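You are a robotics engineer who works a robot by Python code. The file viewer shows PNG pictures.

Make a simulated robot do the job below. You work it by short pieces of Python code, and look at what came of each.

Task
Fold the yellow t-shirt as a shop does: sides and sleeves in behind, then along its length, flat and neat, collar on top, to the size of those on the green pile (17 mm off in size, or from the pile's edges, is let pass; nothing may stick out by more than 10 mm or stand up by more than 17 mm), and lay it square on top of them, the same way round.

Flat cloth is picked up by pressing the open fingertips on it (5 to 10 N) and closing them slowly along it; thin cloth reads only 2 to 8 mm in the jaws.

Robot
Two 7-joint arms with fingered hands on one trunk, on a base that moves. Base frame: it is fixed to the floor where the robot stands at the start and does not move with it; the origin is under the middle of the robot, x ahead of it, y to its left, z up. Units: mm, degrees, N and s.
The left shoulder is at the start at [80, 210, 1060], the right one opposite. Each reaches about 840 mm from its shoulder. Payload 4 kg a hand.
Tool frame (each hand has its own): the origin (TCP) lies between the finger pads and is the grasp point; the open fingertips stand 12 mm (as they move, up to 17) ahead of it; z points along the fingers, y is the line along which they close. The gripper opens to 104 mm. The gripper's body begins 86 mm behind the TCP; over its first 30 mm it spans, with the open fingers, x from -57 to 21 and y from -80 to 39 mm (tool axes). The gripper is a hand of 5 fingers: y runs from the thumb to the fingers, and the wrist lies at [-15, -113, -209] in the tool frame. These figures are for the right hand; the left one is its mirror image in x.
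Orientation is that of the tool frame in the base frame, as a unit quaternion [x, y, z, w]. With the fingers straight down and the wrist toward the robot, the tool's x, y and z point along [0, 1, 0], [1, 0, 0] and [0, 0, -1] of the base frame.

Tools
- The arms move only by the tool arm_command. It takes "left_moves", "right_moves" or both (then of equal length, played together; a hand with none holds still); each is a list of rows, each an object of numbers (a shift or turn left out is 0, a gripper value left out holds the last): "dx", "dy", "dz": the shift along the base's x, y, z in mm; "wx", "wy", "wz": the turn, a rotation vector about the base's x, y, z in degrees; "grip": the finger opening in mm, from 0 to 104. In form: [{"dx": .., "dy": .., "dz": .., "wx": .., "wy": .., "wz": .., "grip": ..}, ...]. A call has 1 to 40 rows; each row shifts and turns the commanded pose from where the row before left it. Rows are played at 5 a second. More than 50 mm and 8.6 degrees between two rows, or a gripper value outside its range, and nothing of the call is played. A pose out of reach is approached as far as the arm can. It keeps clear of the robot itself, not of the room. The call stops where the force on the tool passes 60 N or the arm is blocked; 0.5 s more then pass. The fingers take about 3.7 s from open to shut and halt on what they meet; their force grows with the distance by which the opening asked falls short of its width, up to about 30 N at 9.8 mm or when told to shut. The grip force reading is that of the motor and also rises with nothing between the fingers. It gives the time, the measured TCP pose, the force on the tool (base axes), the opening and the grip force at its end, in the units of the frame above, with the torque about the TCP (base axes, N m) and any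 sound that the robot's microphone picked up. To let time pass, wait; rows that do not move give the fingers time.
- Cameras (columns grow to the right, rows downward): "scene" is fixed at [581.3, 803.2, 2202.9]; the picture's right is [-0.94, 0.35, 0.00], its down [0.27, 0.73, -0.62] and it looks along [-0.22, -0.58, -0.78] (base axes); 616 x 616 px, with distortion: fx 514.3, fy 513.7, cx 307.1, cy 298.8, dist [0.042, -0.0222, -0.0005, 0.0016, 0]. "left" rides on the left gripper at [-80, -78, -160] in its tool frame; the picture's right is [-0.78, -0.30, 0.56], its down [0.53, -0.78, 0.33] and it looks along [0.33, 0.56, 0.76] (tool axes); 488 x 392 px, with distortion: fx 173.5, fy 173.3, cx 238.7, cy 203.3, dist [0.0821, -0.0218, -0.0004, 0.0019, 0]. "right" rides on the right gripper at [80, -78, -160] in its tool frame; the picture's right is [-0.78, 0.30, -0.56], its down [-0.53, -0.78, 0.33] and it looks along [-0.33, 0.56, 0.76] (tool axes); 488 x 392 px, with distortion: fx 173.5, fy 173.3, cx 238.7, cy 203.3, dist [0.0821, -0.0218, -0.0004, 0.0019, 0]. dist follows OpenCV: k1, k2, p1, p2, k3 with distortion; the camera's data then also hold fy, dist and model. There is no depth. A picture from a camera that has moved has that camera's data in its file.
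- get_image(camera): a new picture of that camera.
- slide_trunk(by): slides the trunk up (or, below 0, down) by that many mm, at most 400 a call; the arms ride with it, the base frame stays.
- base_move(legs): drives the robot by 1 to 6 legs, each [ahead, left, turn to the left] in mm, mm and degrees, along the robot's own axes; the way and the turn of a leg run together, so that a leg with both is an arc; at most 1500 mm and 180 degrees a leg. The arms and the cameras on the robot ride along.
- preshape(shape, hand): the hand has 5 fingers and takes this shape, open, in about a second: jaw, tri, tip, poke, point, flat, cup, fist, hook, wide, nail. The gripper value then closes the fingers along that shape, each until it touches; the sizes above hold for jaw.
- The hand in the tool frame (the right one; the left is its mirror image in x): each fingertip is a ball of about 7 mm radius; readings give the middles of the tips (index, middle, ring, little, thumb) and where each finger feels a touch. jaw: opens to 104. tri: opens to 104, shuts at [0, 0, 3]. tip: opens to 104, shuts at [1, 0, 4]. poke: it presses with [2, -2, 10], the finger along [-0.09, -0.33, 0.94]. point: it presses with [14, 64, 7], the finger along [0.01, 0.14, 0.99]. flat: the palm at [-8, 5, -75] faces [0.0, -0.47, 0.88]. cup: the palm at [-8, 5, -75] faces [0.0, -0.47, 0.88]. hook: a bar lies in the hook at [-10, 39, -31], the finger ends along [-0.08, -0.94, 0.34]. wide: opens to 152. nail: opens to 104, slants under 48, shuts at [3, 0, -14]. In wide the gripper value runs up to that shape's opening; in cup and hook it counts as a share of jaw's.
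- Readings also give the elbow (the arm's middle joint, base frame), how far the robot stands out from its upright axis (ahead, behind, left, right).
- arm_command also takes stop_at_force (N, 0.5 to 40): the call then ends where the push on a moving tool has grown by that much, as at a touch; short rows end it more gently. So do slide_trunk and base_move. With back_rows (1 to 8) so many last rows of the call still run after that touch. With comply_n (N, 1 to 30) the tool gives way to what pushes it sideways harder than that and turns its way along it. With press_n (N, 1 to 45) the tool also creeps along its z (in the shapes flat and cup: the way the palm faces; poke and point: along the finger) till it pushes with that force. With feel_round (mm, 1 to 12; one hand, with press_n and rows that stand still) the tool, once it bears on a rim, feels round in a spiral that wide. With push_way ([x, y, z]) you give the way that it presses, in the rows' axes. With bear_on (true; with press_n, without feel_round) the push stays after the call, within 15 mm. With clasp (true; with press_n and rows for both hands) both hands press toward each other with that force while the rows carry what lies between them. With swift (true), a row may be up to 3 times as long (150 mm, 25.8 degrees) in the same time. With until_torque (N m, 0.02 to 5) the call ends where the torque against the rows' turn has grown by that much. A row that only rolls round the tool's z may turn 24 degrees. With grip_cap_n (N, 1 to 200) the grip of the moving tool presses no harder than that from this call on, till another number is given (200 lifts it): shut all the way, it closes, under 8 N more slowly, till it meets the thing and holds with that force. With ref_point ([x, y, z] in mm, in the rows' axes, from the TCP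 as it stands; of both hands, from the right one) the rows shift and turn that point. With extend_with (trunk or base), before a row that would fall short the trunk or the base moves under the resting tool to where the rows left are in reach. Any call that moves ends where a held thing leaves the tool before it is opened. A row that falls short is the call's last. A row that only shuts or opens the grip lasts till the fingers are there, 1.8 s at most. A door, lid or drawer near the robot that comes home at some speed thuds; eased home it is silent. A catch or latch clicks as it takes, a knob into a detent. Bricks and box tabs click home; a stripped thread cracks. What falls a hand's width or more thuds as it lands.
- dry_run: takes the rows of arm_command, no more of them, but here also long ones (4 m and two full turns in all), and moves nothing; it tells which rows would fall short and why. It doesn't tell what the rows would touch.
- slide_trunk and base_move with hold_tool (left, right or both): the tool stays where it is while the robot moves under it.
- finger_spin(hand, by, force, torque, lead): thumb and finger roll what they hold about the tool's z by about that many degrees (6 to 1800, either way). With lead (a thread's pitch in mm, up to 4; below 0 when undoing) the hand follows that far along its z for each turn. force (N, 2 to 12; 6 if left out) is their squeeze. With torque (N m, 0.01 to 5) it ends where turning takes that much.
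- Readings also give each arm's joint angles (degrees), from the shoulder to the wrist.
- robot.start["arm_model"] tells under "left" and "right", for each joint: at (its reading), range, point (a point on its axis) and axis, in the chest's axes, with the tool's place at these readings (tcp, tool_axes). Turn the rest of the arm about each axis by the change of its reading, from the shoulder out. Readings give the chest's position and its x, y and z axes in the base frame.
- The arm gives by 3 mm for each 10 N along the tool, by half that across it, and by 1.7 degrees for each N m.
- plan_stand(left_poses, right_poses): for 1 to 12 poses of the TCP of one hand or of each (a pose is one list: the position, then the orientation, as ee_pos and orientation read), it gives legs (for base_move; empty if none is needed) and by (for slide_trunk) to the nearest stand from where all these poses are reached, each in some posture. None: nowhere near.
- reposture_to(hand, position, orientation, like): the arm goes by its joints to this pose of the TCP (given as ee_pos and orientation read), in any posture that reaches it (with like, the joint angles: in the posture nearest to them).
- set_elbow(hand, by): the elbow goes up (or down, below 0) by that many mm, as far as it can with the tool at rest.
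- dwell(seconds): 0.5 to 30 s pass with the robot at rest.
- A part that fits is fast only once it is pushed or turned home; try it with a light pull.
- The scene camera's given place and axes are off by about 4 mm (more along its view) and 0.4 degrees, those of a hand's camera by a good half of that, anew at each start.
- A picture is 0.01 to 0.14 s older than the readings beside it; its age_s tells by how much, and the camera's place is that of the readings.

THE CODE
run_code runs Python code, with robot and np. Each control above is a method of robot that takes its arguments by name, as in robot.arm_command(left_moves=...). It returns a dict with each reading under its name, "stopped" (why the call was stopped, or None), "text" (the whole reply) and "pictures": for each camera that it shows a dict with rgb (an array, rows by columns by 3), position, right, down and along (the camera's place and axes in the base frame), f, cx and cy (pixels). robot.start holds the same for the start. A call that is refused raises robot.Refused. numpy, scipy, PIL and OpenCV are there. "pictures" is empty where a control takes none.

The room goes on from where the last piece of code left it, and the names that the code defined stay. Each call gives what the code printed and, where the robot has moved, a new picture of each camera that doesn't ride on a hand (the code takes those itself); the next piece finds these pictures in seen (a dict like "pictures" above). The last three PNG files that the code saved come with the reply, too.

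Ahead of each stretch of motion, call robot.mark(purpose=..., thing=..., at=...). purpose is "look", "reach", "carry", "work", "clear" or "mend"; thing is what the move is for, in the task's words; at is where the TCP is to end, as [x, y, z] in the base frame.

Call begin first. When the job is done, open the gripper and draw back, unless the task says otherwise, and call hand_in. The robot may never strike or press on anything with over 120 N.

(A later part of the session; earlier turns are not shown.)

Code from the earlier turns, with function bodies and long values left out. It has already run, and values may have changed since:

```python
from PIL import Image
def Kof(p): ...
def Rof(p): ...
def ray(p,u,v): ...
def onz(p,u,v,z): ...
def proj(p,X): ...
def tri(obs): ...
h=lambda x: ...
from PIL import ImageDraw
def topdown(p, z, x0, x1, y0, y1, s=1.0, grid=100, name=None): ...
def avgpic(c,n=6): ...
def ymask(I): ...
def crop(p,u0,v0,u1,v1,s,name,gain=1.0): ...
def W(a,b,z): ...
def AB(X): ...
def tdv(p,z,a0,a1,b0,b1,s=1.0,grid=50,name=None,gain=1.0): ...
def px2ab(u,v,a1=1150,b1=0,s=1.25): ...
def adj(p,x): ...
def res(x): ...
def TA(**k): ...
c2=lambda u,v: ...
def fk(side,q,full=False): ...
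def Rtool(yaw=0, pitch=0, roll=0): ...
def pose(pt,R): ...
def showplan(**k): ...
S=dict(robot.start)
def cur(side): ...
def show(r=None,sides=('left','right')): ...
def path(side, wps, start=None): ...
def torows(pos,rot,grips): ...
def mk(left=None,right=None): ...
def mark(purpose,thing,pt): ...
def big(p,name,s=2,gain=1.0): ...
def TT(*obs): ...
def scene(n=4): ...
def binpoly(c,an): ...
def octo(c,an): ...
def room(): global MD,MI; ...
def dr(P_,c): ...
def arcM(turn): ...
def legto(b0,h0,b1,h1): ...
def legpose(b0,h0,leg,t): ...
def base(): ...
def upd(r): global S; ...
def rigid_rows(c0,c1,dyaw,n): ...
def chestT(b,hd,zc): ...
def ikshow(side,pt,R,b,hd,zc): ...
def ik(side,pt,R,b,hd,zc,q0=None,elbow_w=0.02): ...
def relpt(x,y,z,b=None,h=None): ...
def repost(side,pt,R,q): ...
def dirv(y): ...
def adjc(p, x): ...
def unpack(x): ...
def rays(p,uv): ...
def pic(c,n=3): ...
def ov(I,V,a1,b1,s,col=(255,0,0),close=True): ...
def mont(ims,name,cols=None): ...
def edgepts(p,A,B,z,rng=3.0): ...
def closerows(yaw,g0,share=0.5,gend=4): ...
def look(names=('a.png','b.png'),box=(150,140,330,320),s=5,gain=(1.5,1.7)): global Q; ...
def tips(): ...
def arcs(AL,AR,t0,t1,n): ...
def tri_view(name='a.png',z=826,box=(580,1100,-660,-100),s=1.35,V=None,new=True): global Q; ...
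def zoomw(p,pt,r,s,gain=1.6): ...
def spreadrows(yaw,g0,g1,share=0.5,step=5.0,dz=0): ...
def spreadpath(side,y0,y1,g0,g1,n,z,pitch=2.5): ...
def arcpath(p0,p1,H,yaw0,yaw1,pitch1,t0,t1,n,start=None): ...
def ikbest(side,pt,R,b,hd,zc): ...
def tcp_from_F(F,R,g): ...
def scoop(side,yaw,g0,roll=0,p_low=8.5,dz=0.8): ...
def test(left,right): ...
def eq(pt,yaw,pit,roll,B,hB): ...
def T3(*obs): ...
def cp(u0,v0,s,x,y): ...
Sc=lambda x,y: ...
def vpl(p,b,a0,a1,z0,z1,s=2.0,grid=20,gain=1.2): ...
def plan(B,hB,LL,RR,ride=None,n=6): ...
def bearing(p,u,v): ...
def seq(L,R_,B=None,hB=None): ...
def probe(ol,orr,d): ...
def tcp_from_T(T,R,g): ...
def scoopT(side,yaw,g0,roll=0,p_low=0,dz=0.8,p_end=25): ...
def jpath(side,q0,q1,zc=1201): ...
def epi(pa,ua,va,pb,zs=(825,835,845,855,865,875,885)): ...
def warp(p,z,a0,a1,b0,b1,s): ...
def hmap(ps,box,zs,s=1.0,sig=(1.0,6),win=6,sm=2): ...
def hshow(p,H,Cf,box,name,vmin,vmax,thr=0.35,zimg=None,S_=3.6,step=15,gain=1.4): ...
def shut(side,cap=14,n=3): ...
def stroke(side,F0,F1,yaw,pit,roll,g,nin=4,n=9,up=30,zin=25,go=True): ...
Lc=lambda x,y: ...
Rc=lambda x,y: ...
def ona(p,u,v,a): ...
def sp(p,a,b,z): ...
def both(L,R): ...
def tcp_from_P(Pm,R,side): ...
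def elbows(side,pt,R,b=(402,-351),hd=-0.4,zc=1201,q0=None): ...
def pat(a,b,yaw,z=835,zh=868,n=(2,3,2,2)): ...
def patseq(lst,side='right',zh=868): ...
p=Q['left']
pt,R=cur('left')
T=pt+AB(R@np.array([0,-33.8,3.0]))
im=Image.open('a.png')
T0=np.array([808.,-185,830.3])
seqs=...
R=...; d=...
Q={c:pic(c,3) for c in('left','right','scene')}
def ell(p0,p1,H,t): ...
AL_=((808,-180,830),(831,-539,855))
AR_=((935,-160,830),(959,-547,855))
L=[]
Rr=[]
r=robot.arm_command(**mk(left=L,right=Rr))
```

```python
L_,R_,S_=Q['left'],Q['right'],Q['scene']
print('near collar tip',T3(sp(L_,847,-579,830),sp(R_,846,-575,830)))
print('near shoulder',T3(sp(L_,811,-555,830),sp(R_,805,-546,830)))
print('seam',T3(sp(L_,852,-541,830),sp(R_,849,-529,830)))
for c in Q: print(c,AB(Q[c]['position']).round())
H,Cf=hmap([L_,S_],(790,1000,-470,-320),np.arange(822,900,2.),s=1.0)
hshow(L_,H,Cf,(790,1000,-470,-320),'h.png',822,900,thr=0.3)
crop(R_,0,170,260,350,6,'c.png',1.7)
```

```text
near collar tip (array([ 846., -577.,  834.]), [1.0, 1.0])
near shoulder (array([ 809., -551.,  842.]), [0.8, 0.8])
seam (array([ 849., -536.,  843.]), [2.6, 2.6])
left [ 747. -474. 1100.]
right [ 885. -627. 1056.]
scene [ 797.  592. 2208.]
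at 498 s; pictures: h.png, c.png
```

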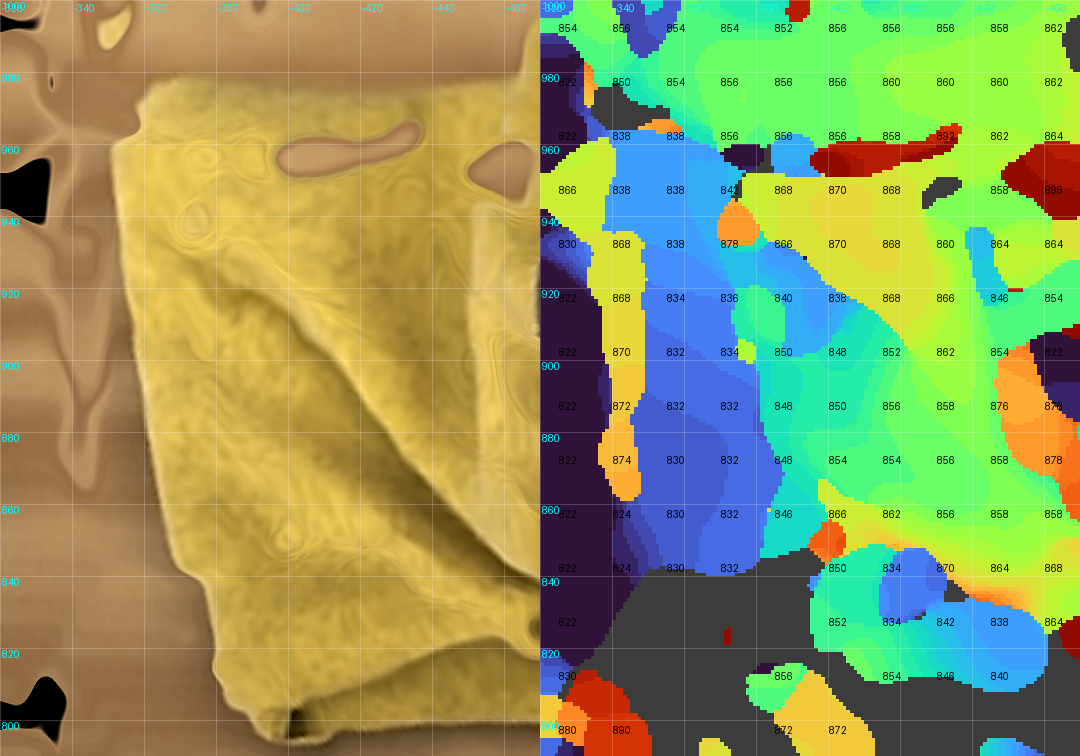

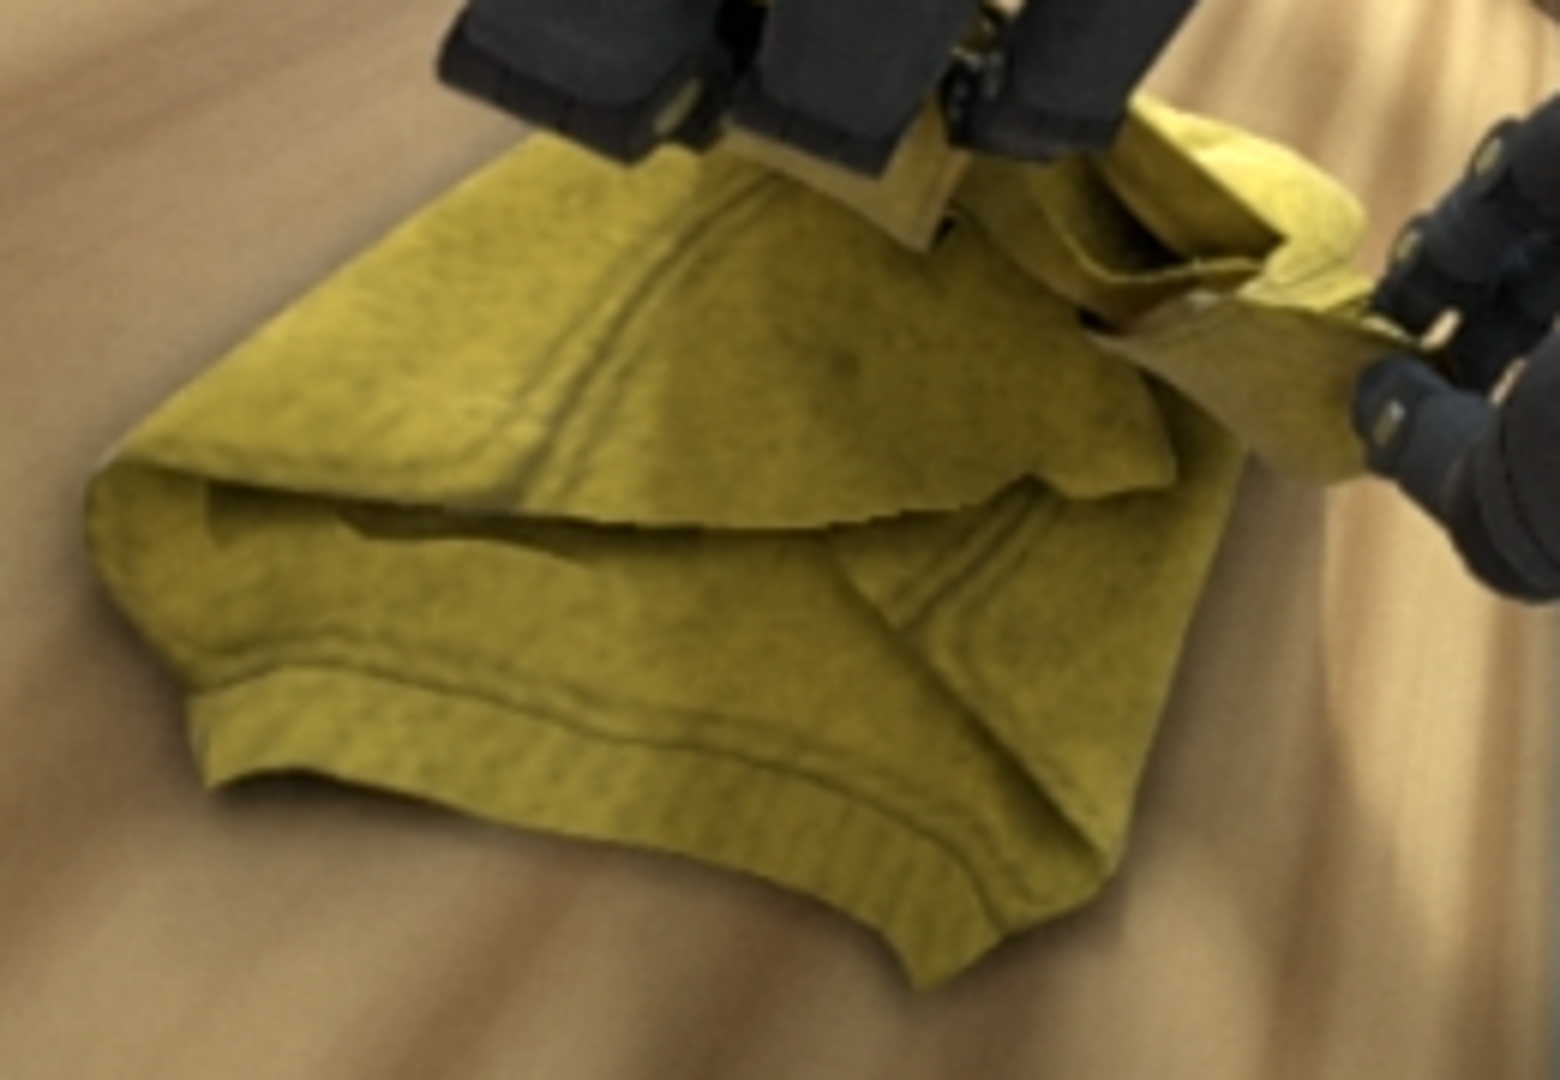

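```python
L=[(3,(826,-511,893),Rtool(-87,-28,0)),(4,(825,-520,864),Rtool(-87,-38,0))]
Rr=[(3,(954,-529,893),Rtool(92,29,0)),(4,(953,-545,862),Rtool(92,37,0))]
test(L,Rr)
r=robot.arm_command(**mk(left=L,right=Rr)); show(r)
tri_view('tv.png',840,box=(740,1040,-660,-280),s=2)
mont([Image.fromarray(np.clip(Q[c]['rgb']*1.35,0,255).astype(np.uint8)).resize((976,784),Image.BICUBIC) for c in('left','right')],'hc.png',2)
```

```text
left_moves 7 max step 14.1 3.9
right_moves 7 max step 17.4 2.9
every row is in reach

left_moves 7 max step 14.1 3.9
right_moves 7 max step 17.4 2.9
stopped: None t 502.1
left tcp [ 825.8 -518.1  866.6] z_ax [-0.03  0.61 -0.79] y_ax [ 0.05 -0.79 -0.62] F [ 0.1 -1.3  0.3] open 9.0 gf 13.6 elbow [ 748. -276. 1167.] q [-30.3, 82.7, -100.4, 37.1, 93.3, -78.7, -18.6]
right tcp [ 953.1 -542.2  863.3] z_ax [-0.01  0.6  -0.8 ] y_ax [-0.02  0.8   0.6 ] F [-0.5 -2.9  1.2] open 5.8 gf 14.3 elbow [ 702. -735. 1098.] q [33.6, 68.6, -105.9, 23.2, -13.3, 92.0, 61.9]
base [ 402. -351.] -0.4 chest z 1201.9
at 502 s; pictures: scene, tv.png, hc.png
```

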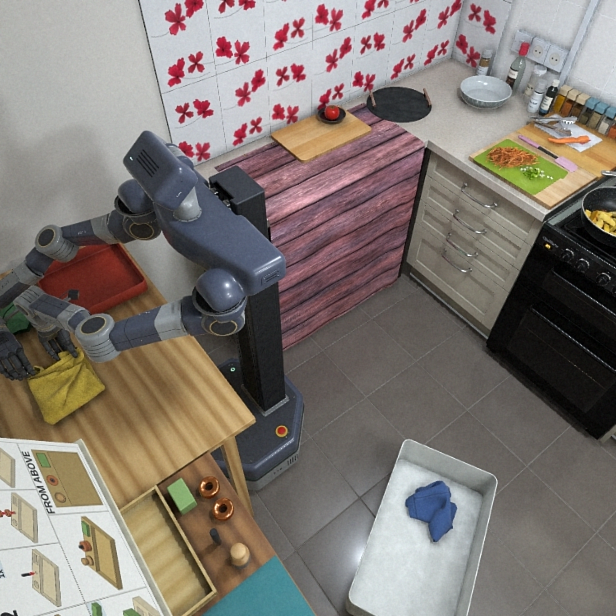

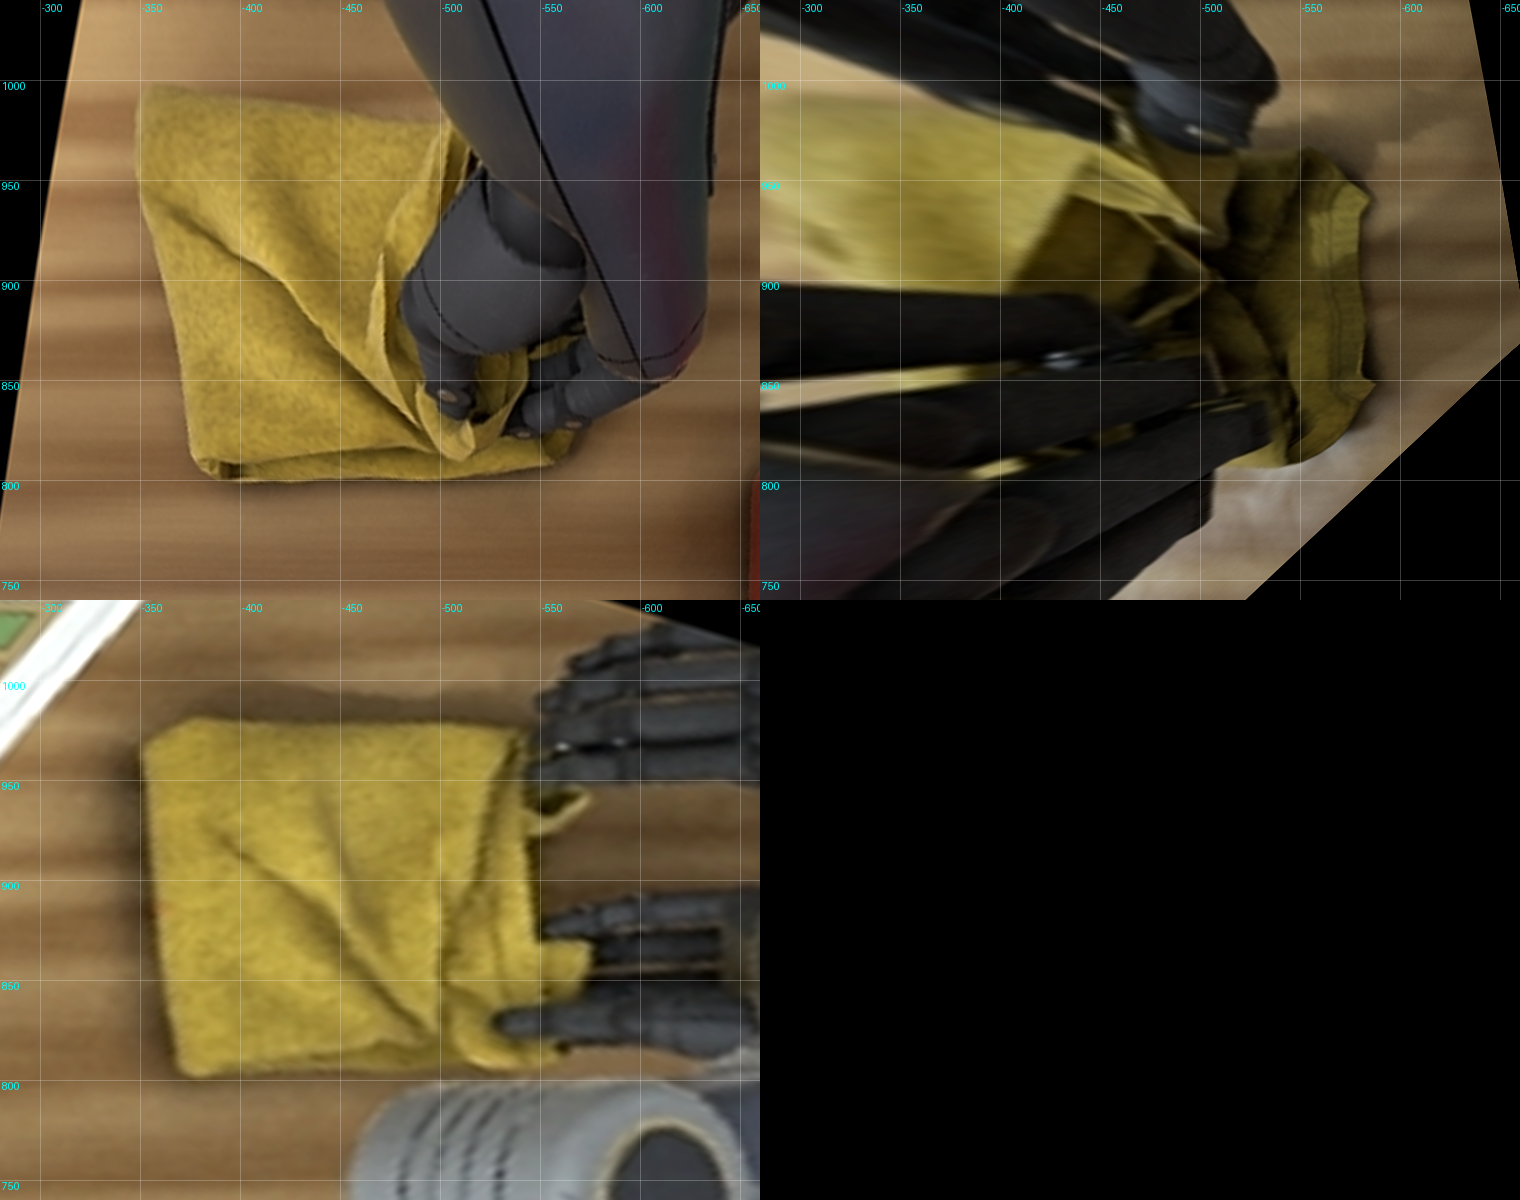

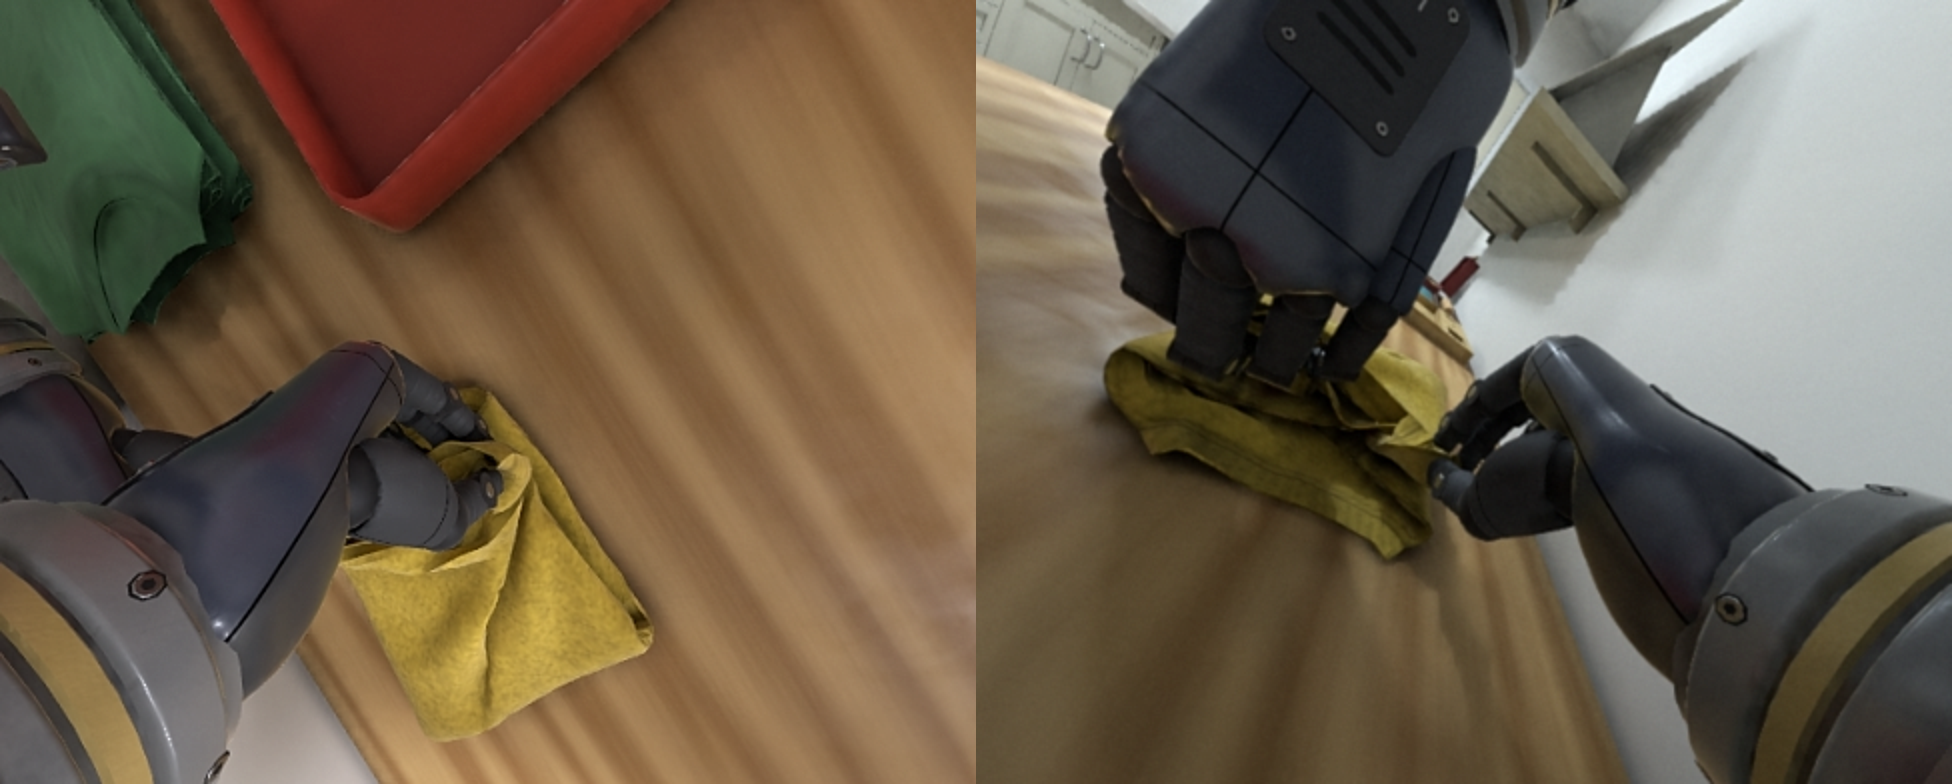

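```python
crop(Q['left'],160,180,340,380,6,'a.png',1.35)
crop(Q['scene'],15,335,115,435,10,'b.png',1.15)
crop(Q['right'],55,150,265,290,7,'c.png',1.9)
for c in Q: print(c,AB(Q[c]['position']).round())
```

```text
left [ 748. -563. 1037.]
right [ 881. -699.  948.]
scene [ 797.  592. 2208.]
at 502 s; pictures: a.png, b.png, c.png
```

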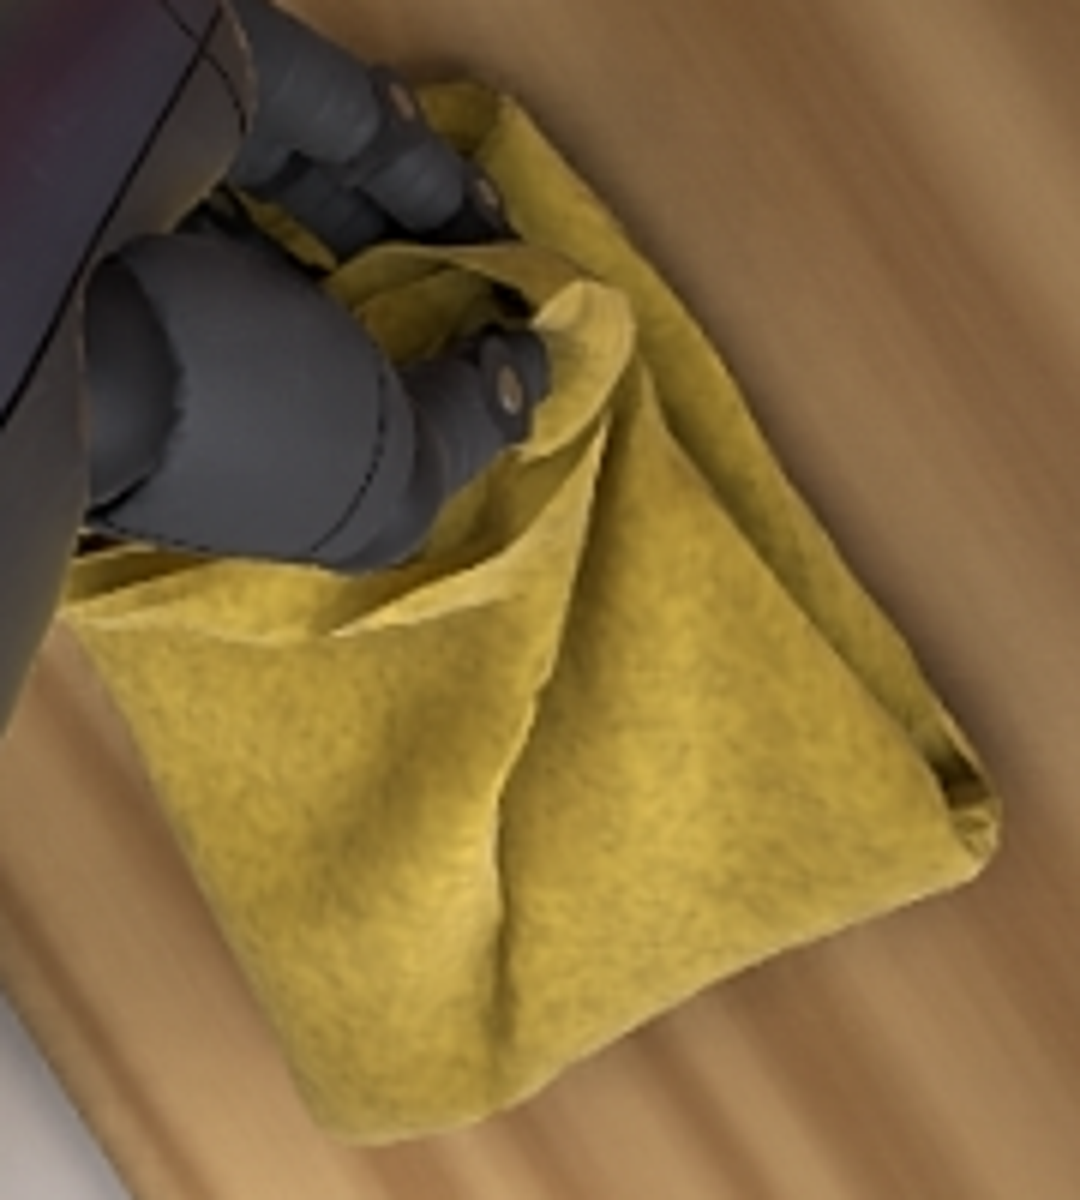

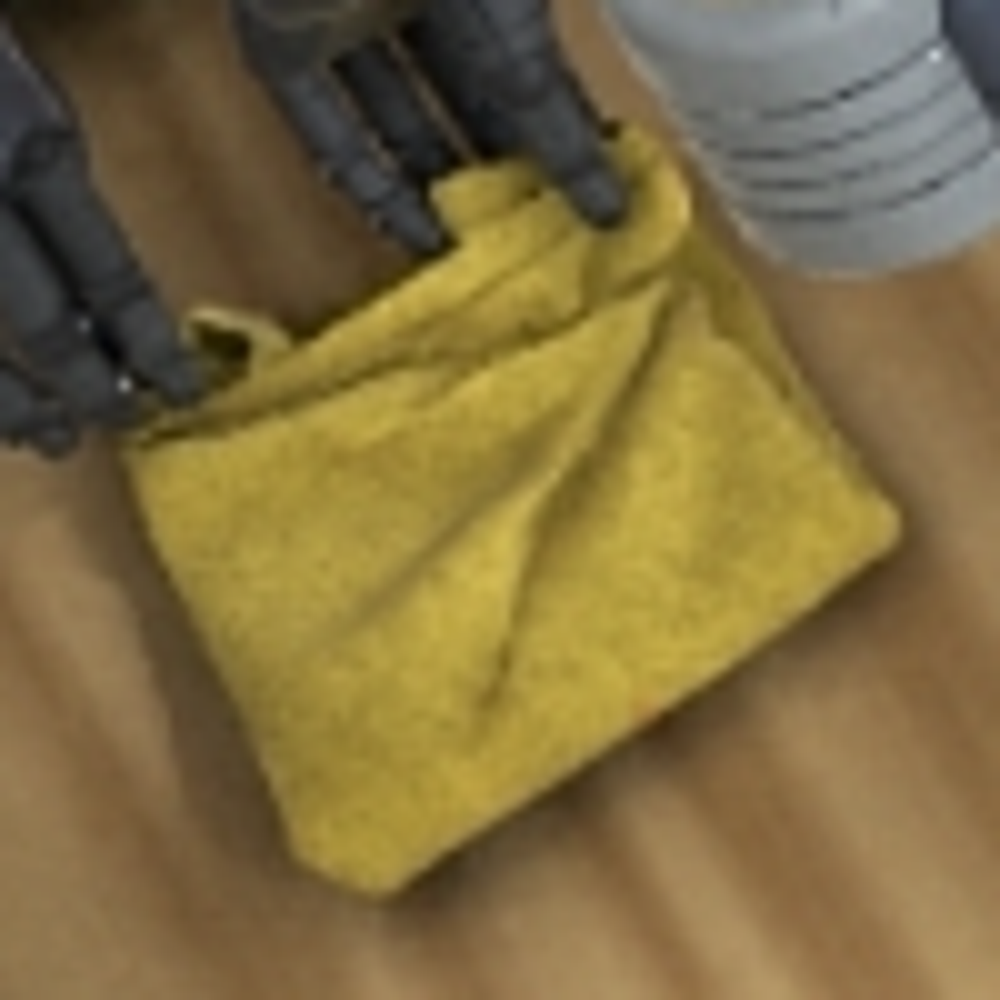

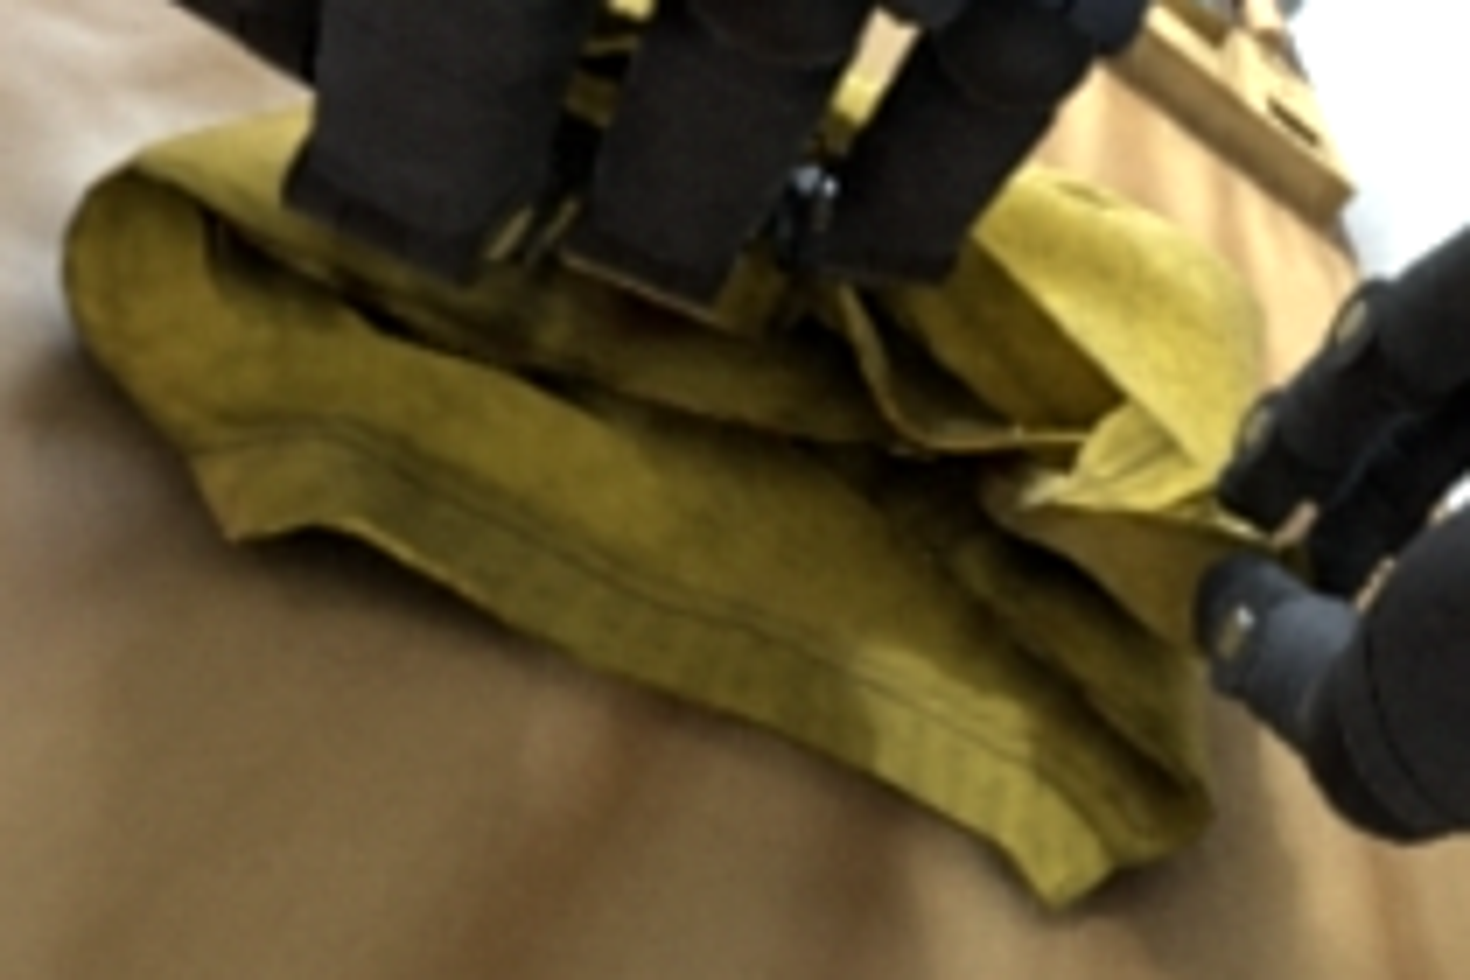

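```python
def wT(n,T,yaw,pit,ro,g,send=None): R=Rtool(yaw,pit,ro); return (n,tcp_from_T(T,R,g),R,send)
def wF(n,F,yaw,pit,ro,g,send=None): R=Rtool(yaw,pit,ro); return (n,tcp_from_F(F,R,g),R,send)
pt,R=cur('left'); print('thumb',pt+AB(R@np.array([0,-7,1.])))
pt,R=cur('right'); print('fingers',pt+AB(R@np.array([0,10,3.5])))
L=[(2,None,None,None),wT(4,(824,-511,876),-87,-36,0,24,24),wT(3,(824,-534,871),-87,-28,0,24),wT(3,(824,-563,863),-87,-16,0,24),wT(3,(822,-580,900),-87,-10,0,24)]
Rr=[wF(2,(953,-543,866),92,37,0,5),wF(4,(953,-543,872),92,35,0,24,24),wF(3,(953,-562,866),92,27,0,24),wF(3,(953,-586,860),92,17,0,24),wF(3,(953,-604,900),92,14,0,24)]
test(L,Rr)
mark('clear','yellow t-shirt (let go of the hem)',L[-1][1])
r=robot.arm_command(**mk(left=L,right=Rr)); show(r)
tri_view('tv.png',845,box=(740,1040,-660,-280),s=2)
crop(Q['left'],130,170,350,392,5,'a.png',1.35)
crop(Q['right'],30,130,280,330,6,'c.png',1.8)
```

```text
thumb [ 825.43401979 -512.02150977  870.11720913]
fingers [ 952.80146172 -532.0650067   866.50097805]
left_moves 15 max step 19.6 4.0
right_moves 15 max step 20.6 3.3
every row is in reach

left_moves 15 max step 19.6 4.0
right_moves 15 max step 20.6 3.3
stopped: None t 505.8
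left tcp [ 822.8 -599.7  898.3] z_ax [-0.01  0.17 -0.98] y_ax [ 0.05 -0.98 -0.17] F [-1.  -1.7 -2.7] open 24.8 gf 0.0 elbow [ 766. -230. 1164.] q [-21.0, 82.5, -93.7, 51.7, 93.8, -56.3, -16.3]
right tcp [ 954.  -623.6  898.6] z_ax [-0.02  0.25 -0.97] y_ax [-0.03  0.97  0.25] F [-0.  -3.1  0.6] open 25.6 gf 0.0 elbow [ 690. -774. 1178.] q [41.5, 83.9, -113.3, 37.4, -23.9, 84.2, 70.7]
base [ 402. -351.] -0.4 chest z 1201.3
at 506 s; pictures: scene, tv.png, a.png, c.png
```

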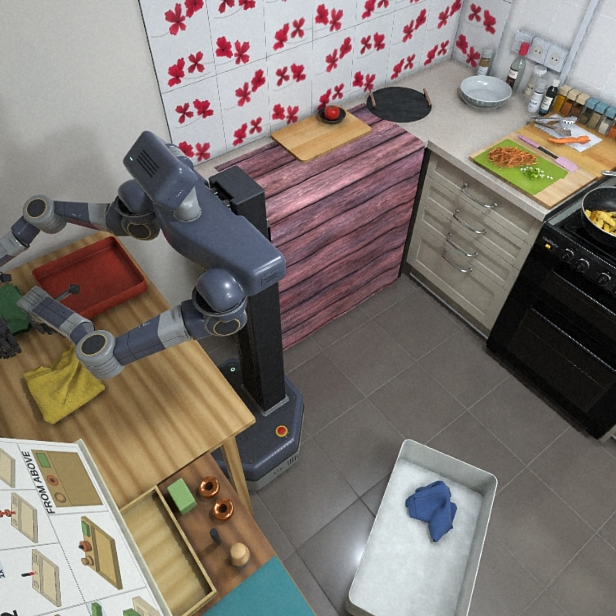

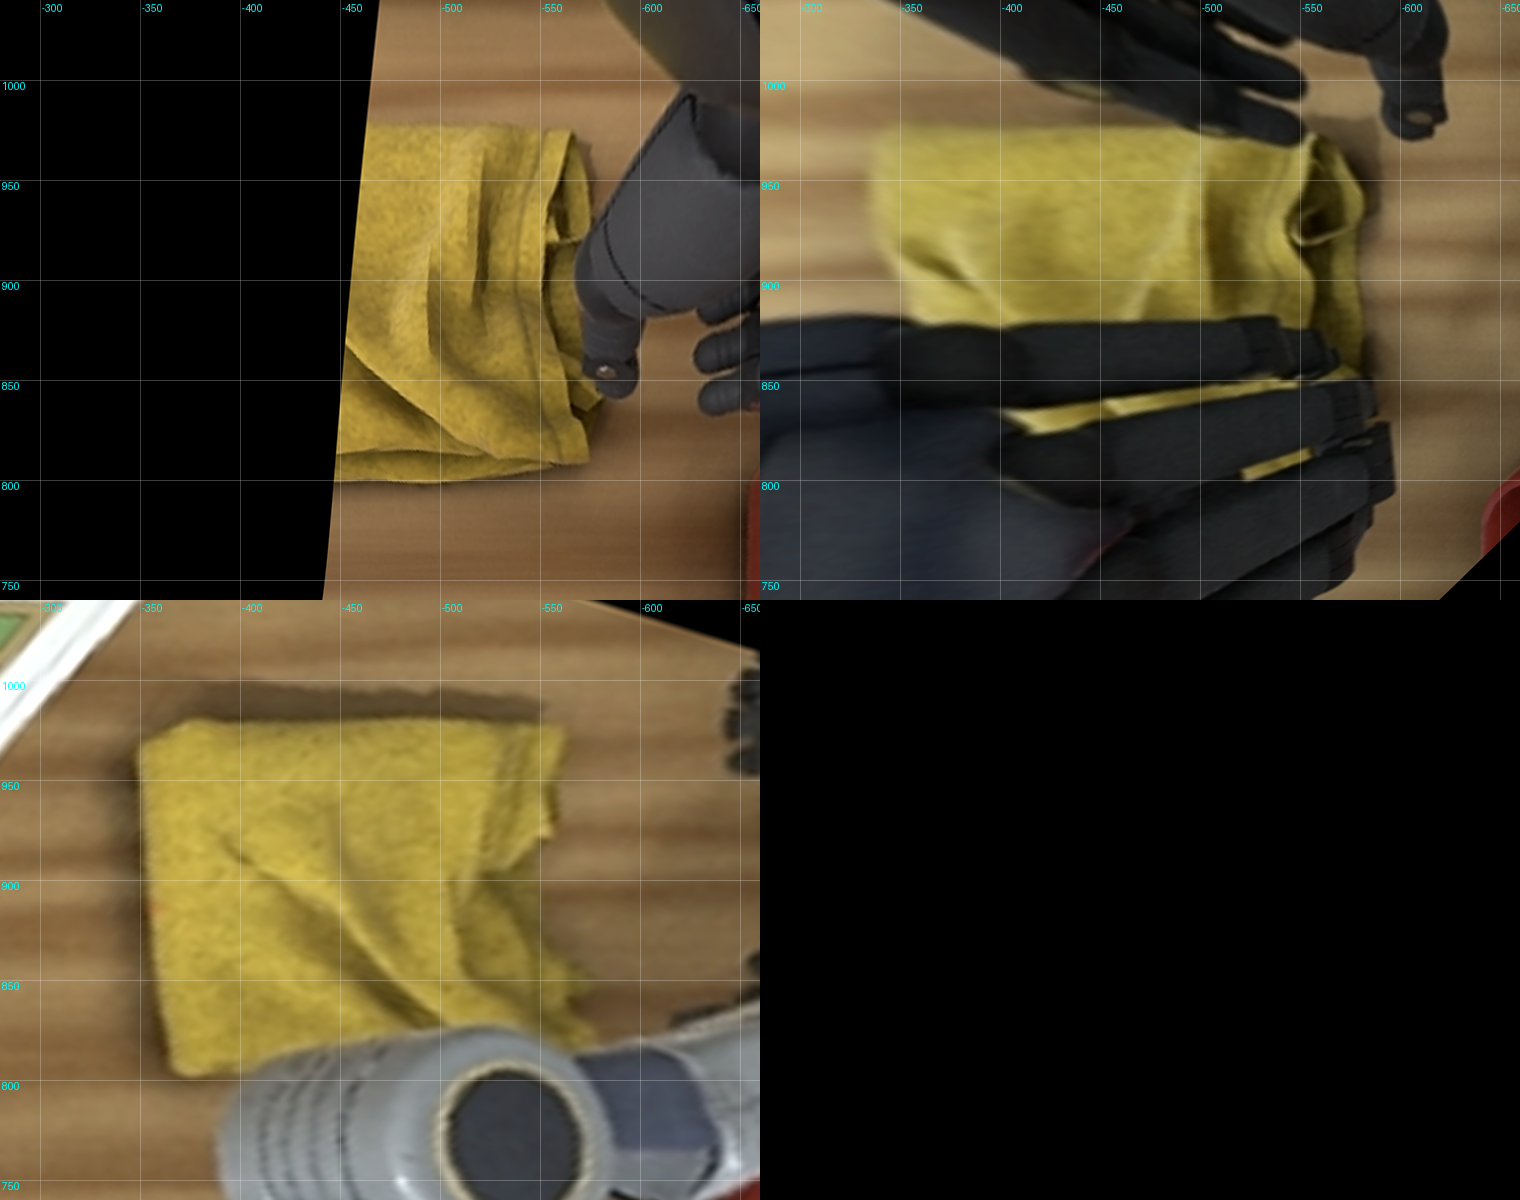

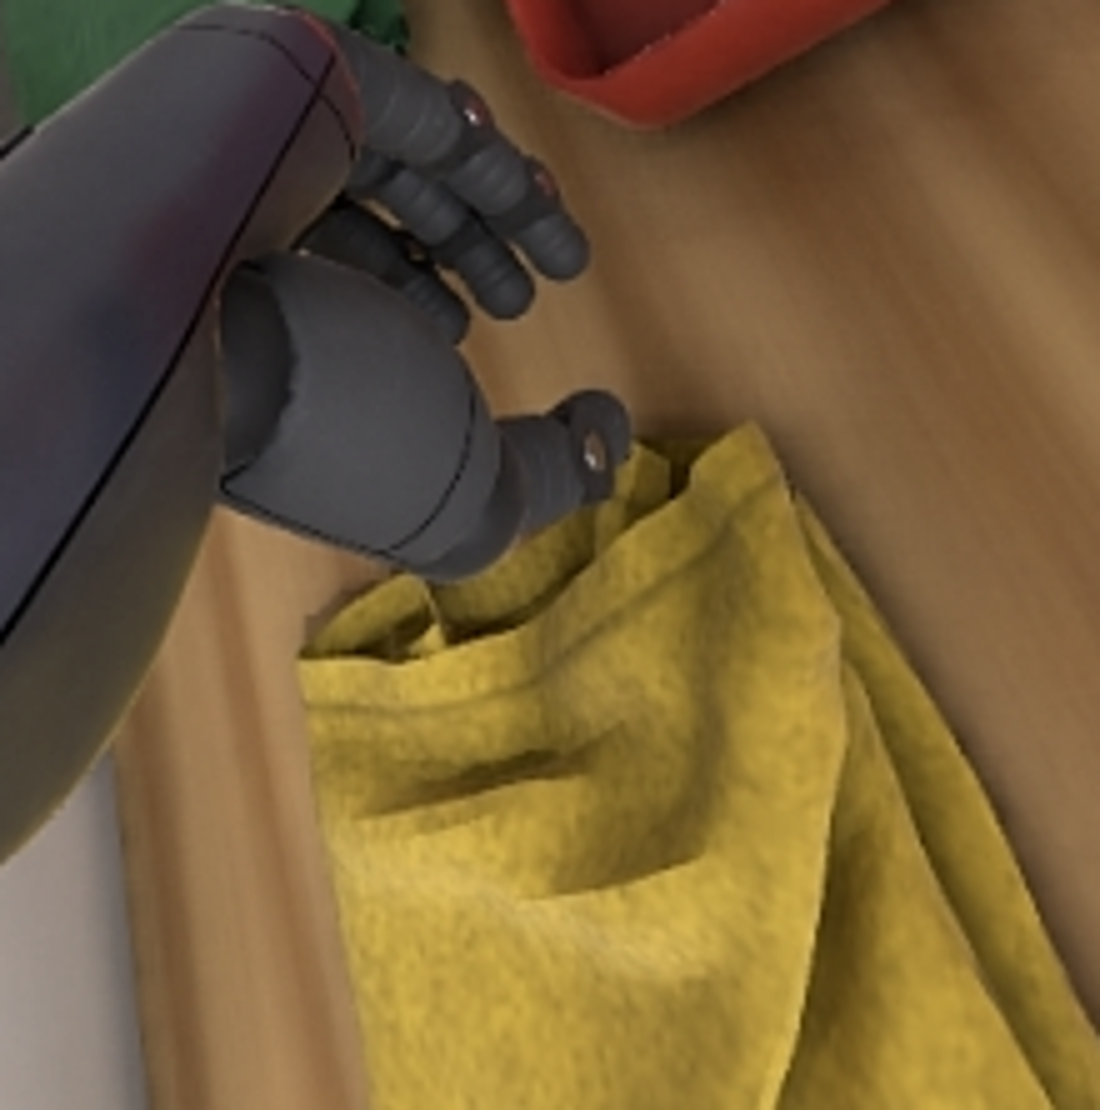

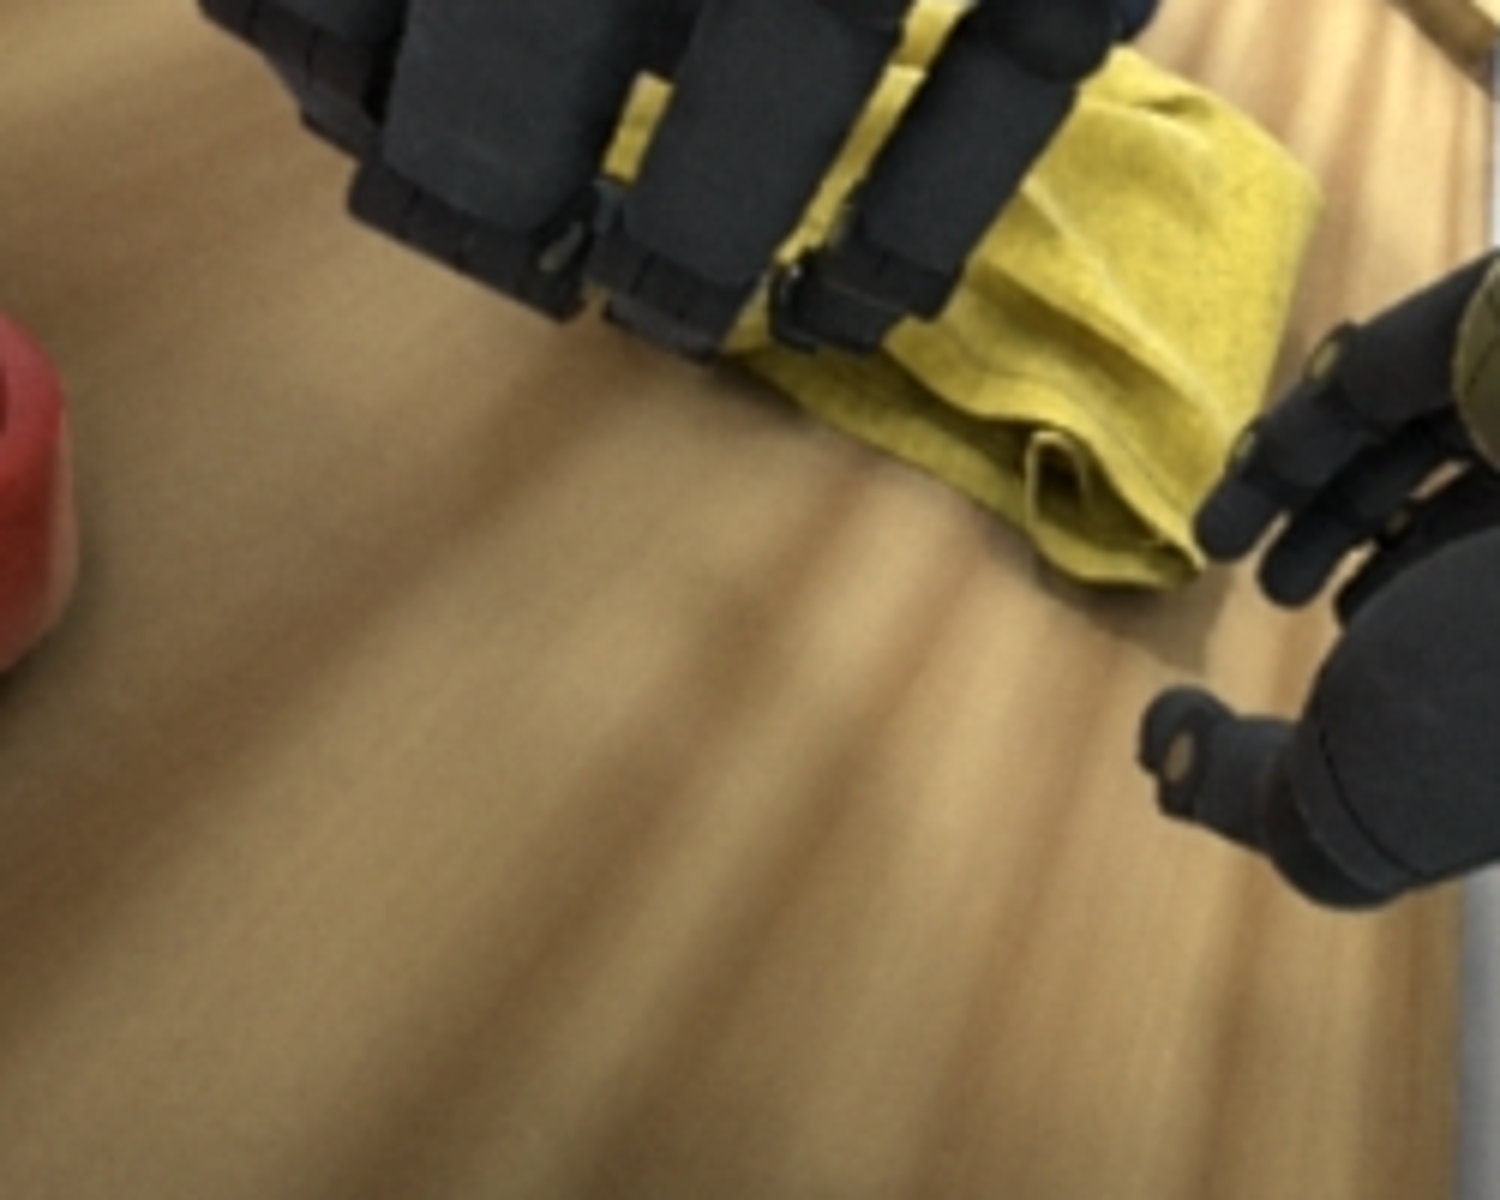

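```python
L=[wF(6,(826,-470,893),-87,-10,0,60,60),wF(4,(826,-444,868),-87,-10,0,60),wF(3,(826,-442,852),-87,-10,0,60)]
Rr=[wT(4,(935,-620,885),92,22,0,50,50),wT(5,(890,-572,855),92,34,0,50),wT(4,(885,-564,828.5),92,35,0,50)]
test(L,Rr)
mark('reach','yellow t-shirt (square the fold)',L[-1][1])
r=robot.arm_command(**mk(left=L,right=Rr)); show(r); tips()
tri_view('tv.png',840,box=(740,1040,-660,-280),s=2)
crop(Q['left'],130,130,350,352,5,'a.png',1.35)
crop(Q['right'],60,130,310,330,6,'c.png',1.8)
```

```text
left_moves 13 max step 38.8 0.0
right_moves 13 max step 16.4 2.4
every row is in reach

left_moves 13 max step 38.8 0.0
right_moves 13 max step 16.4 2.4
stopped: None t 508.9
left tcp [ 823.7 -405.9  862.2] z_ax [-0.01  0.17 -0.98] y_ax [ 0.05 -0.98 -0.17] F [ 0.1  0.5 -1. ] open 58.3 gf 0.0 elbow [ 760.  -44. 1150.] q [15.7, 79.2, -101.7, 85.2, 88.7, -51.8, -18.9]
right tcp [ 883.3 -538.8  849.8] z_ax [-0.02  0.57 -0.82] y_ax [-0.03  0.82  0.57] F [ 0.3 -3.8  3. ] open 49.3 gf 0.0 elbow [ 643. -794. 1104.] q [50.7, 69.6, -111.7, 51.2, -18.2, 78.5, 62.1]
base [ 402. -351.] -0.4 chest z 1201.9
left [[-6.0, 36.8, 3.4], [10.9, 36.5, 4.1], [27.5, 36.4, 1.5], [42.2, 40.2, -12.3], [0.3, -38.3, 3.5]] None
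right [[6.1, 31.5, 3.6], [-11.9, 32.5, 4.0], [-26.7, 32.8, -0.1], [-42.9, 34.8, -11.0], [0.2, -30.6, 2.7]] None
at 509 s; pictures: scene, tv.png, a.png, c.png
```

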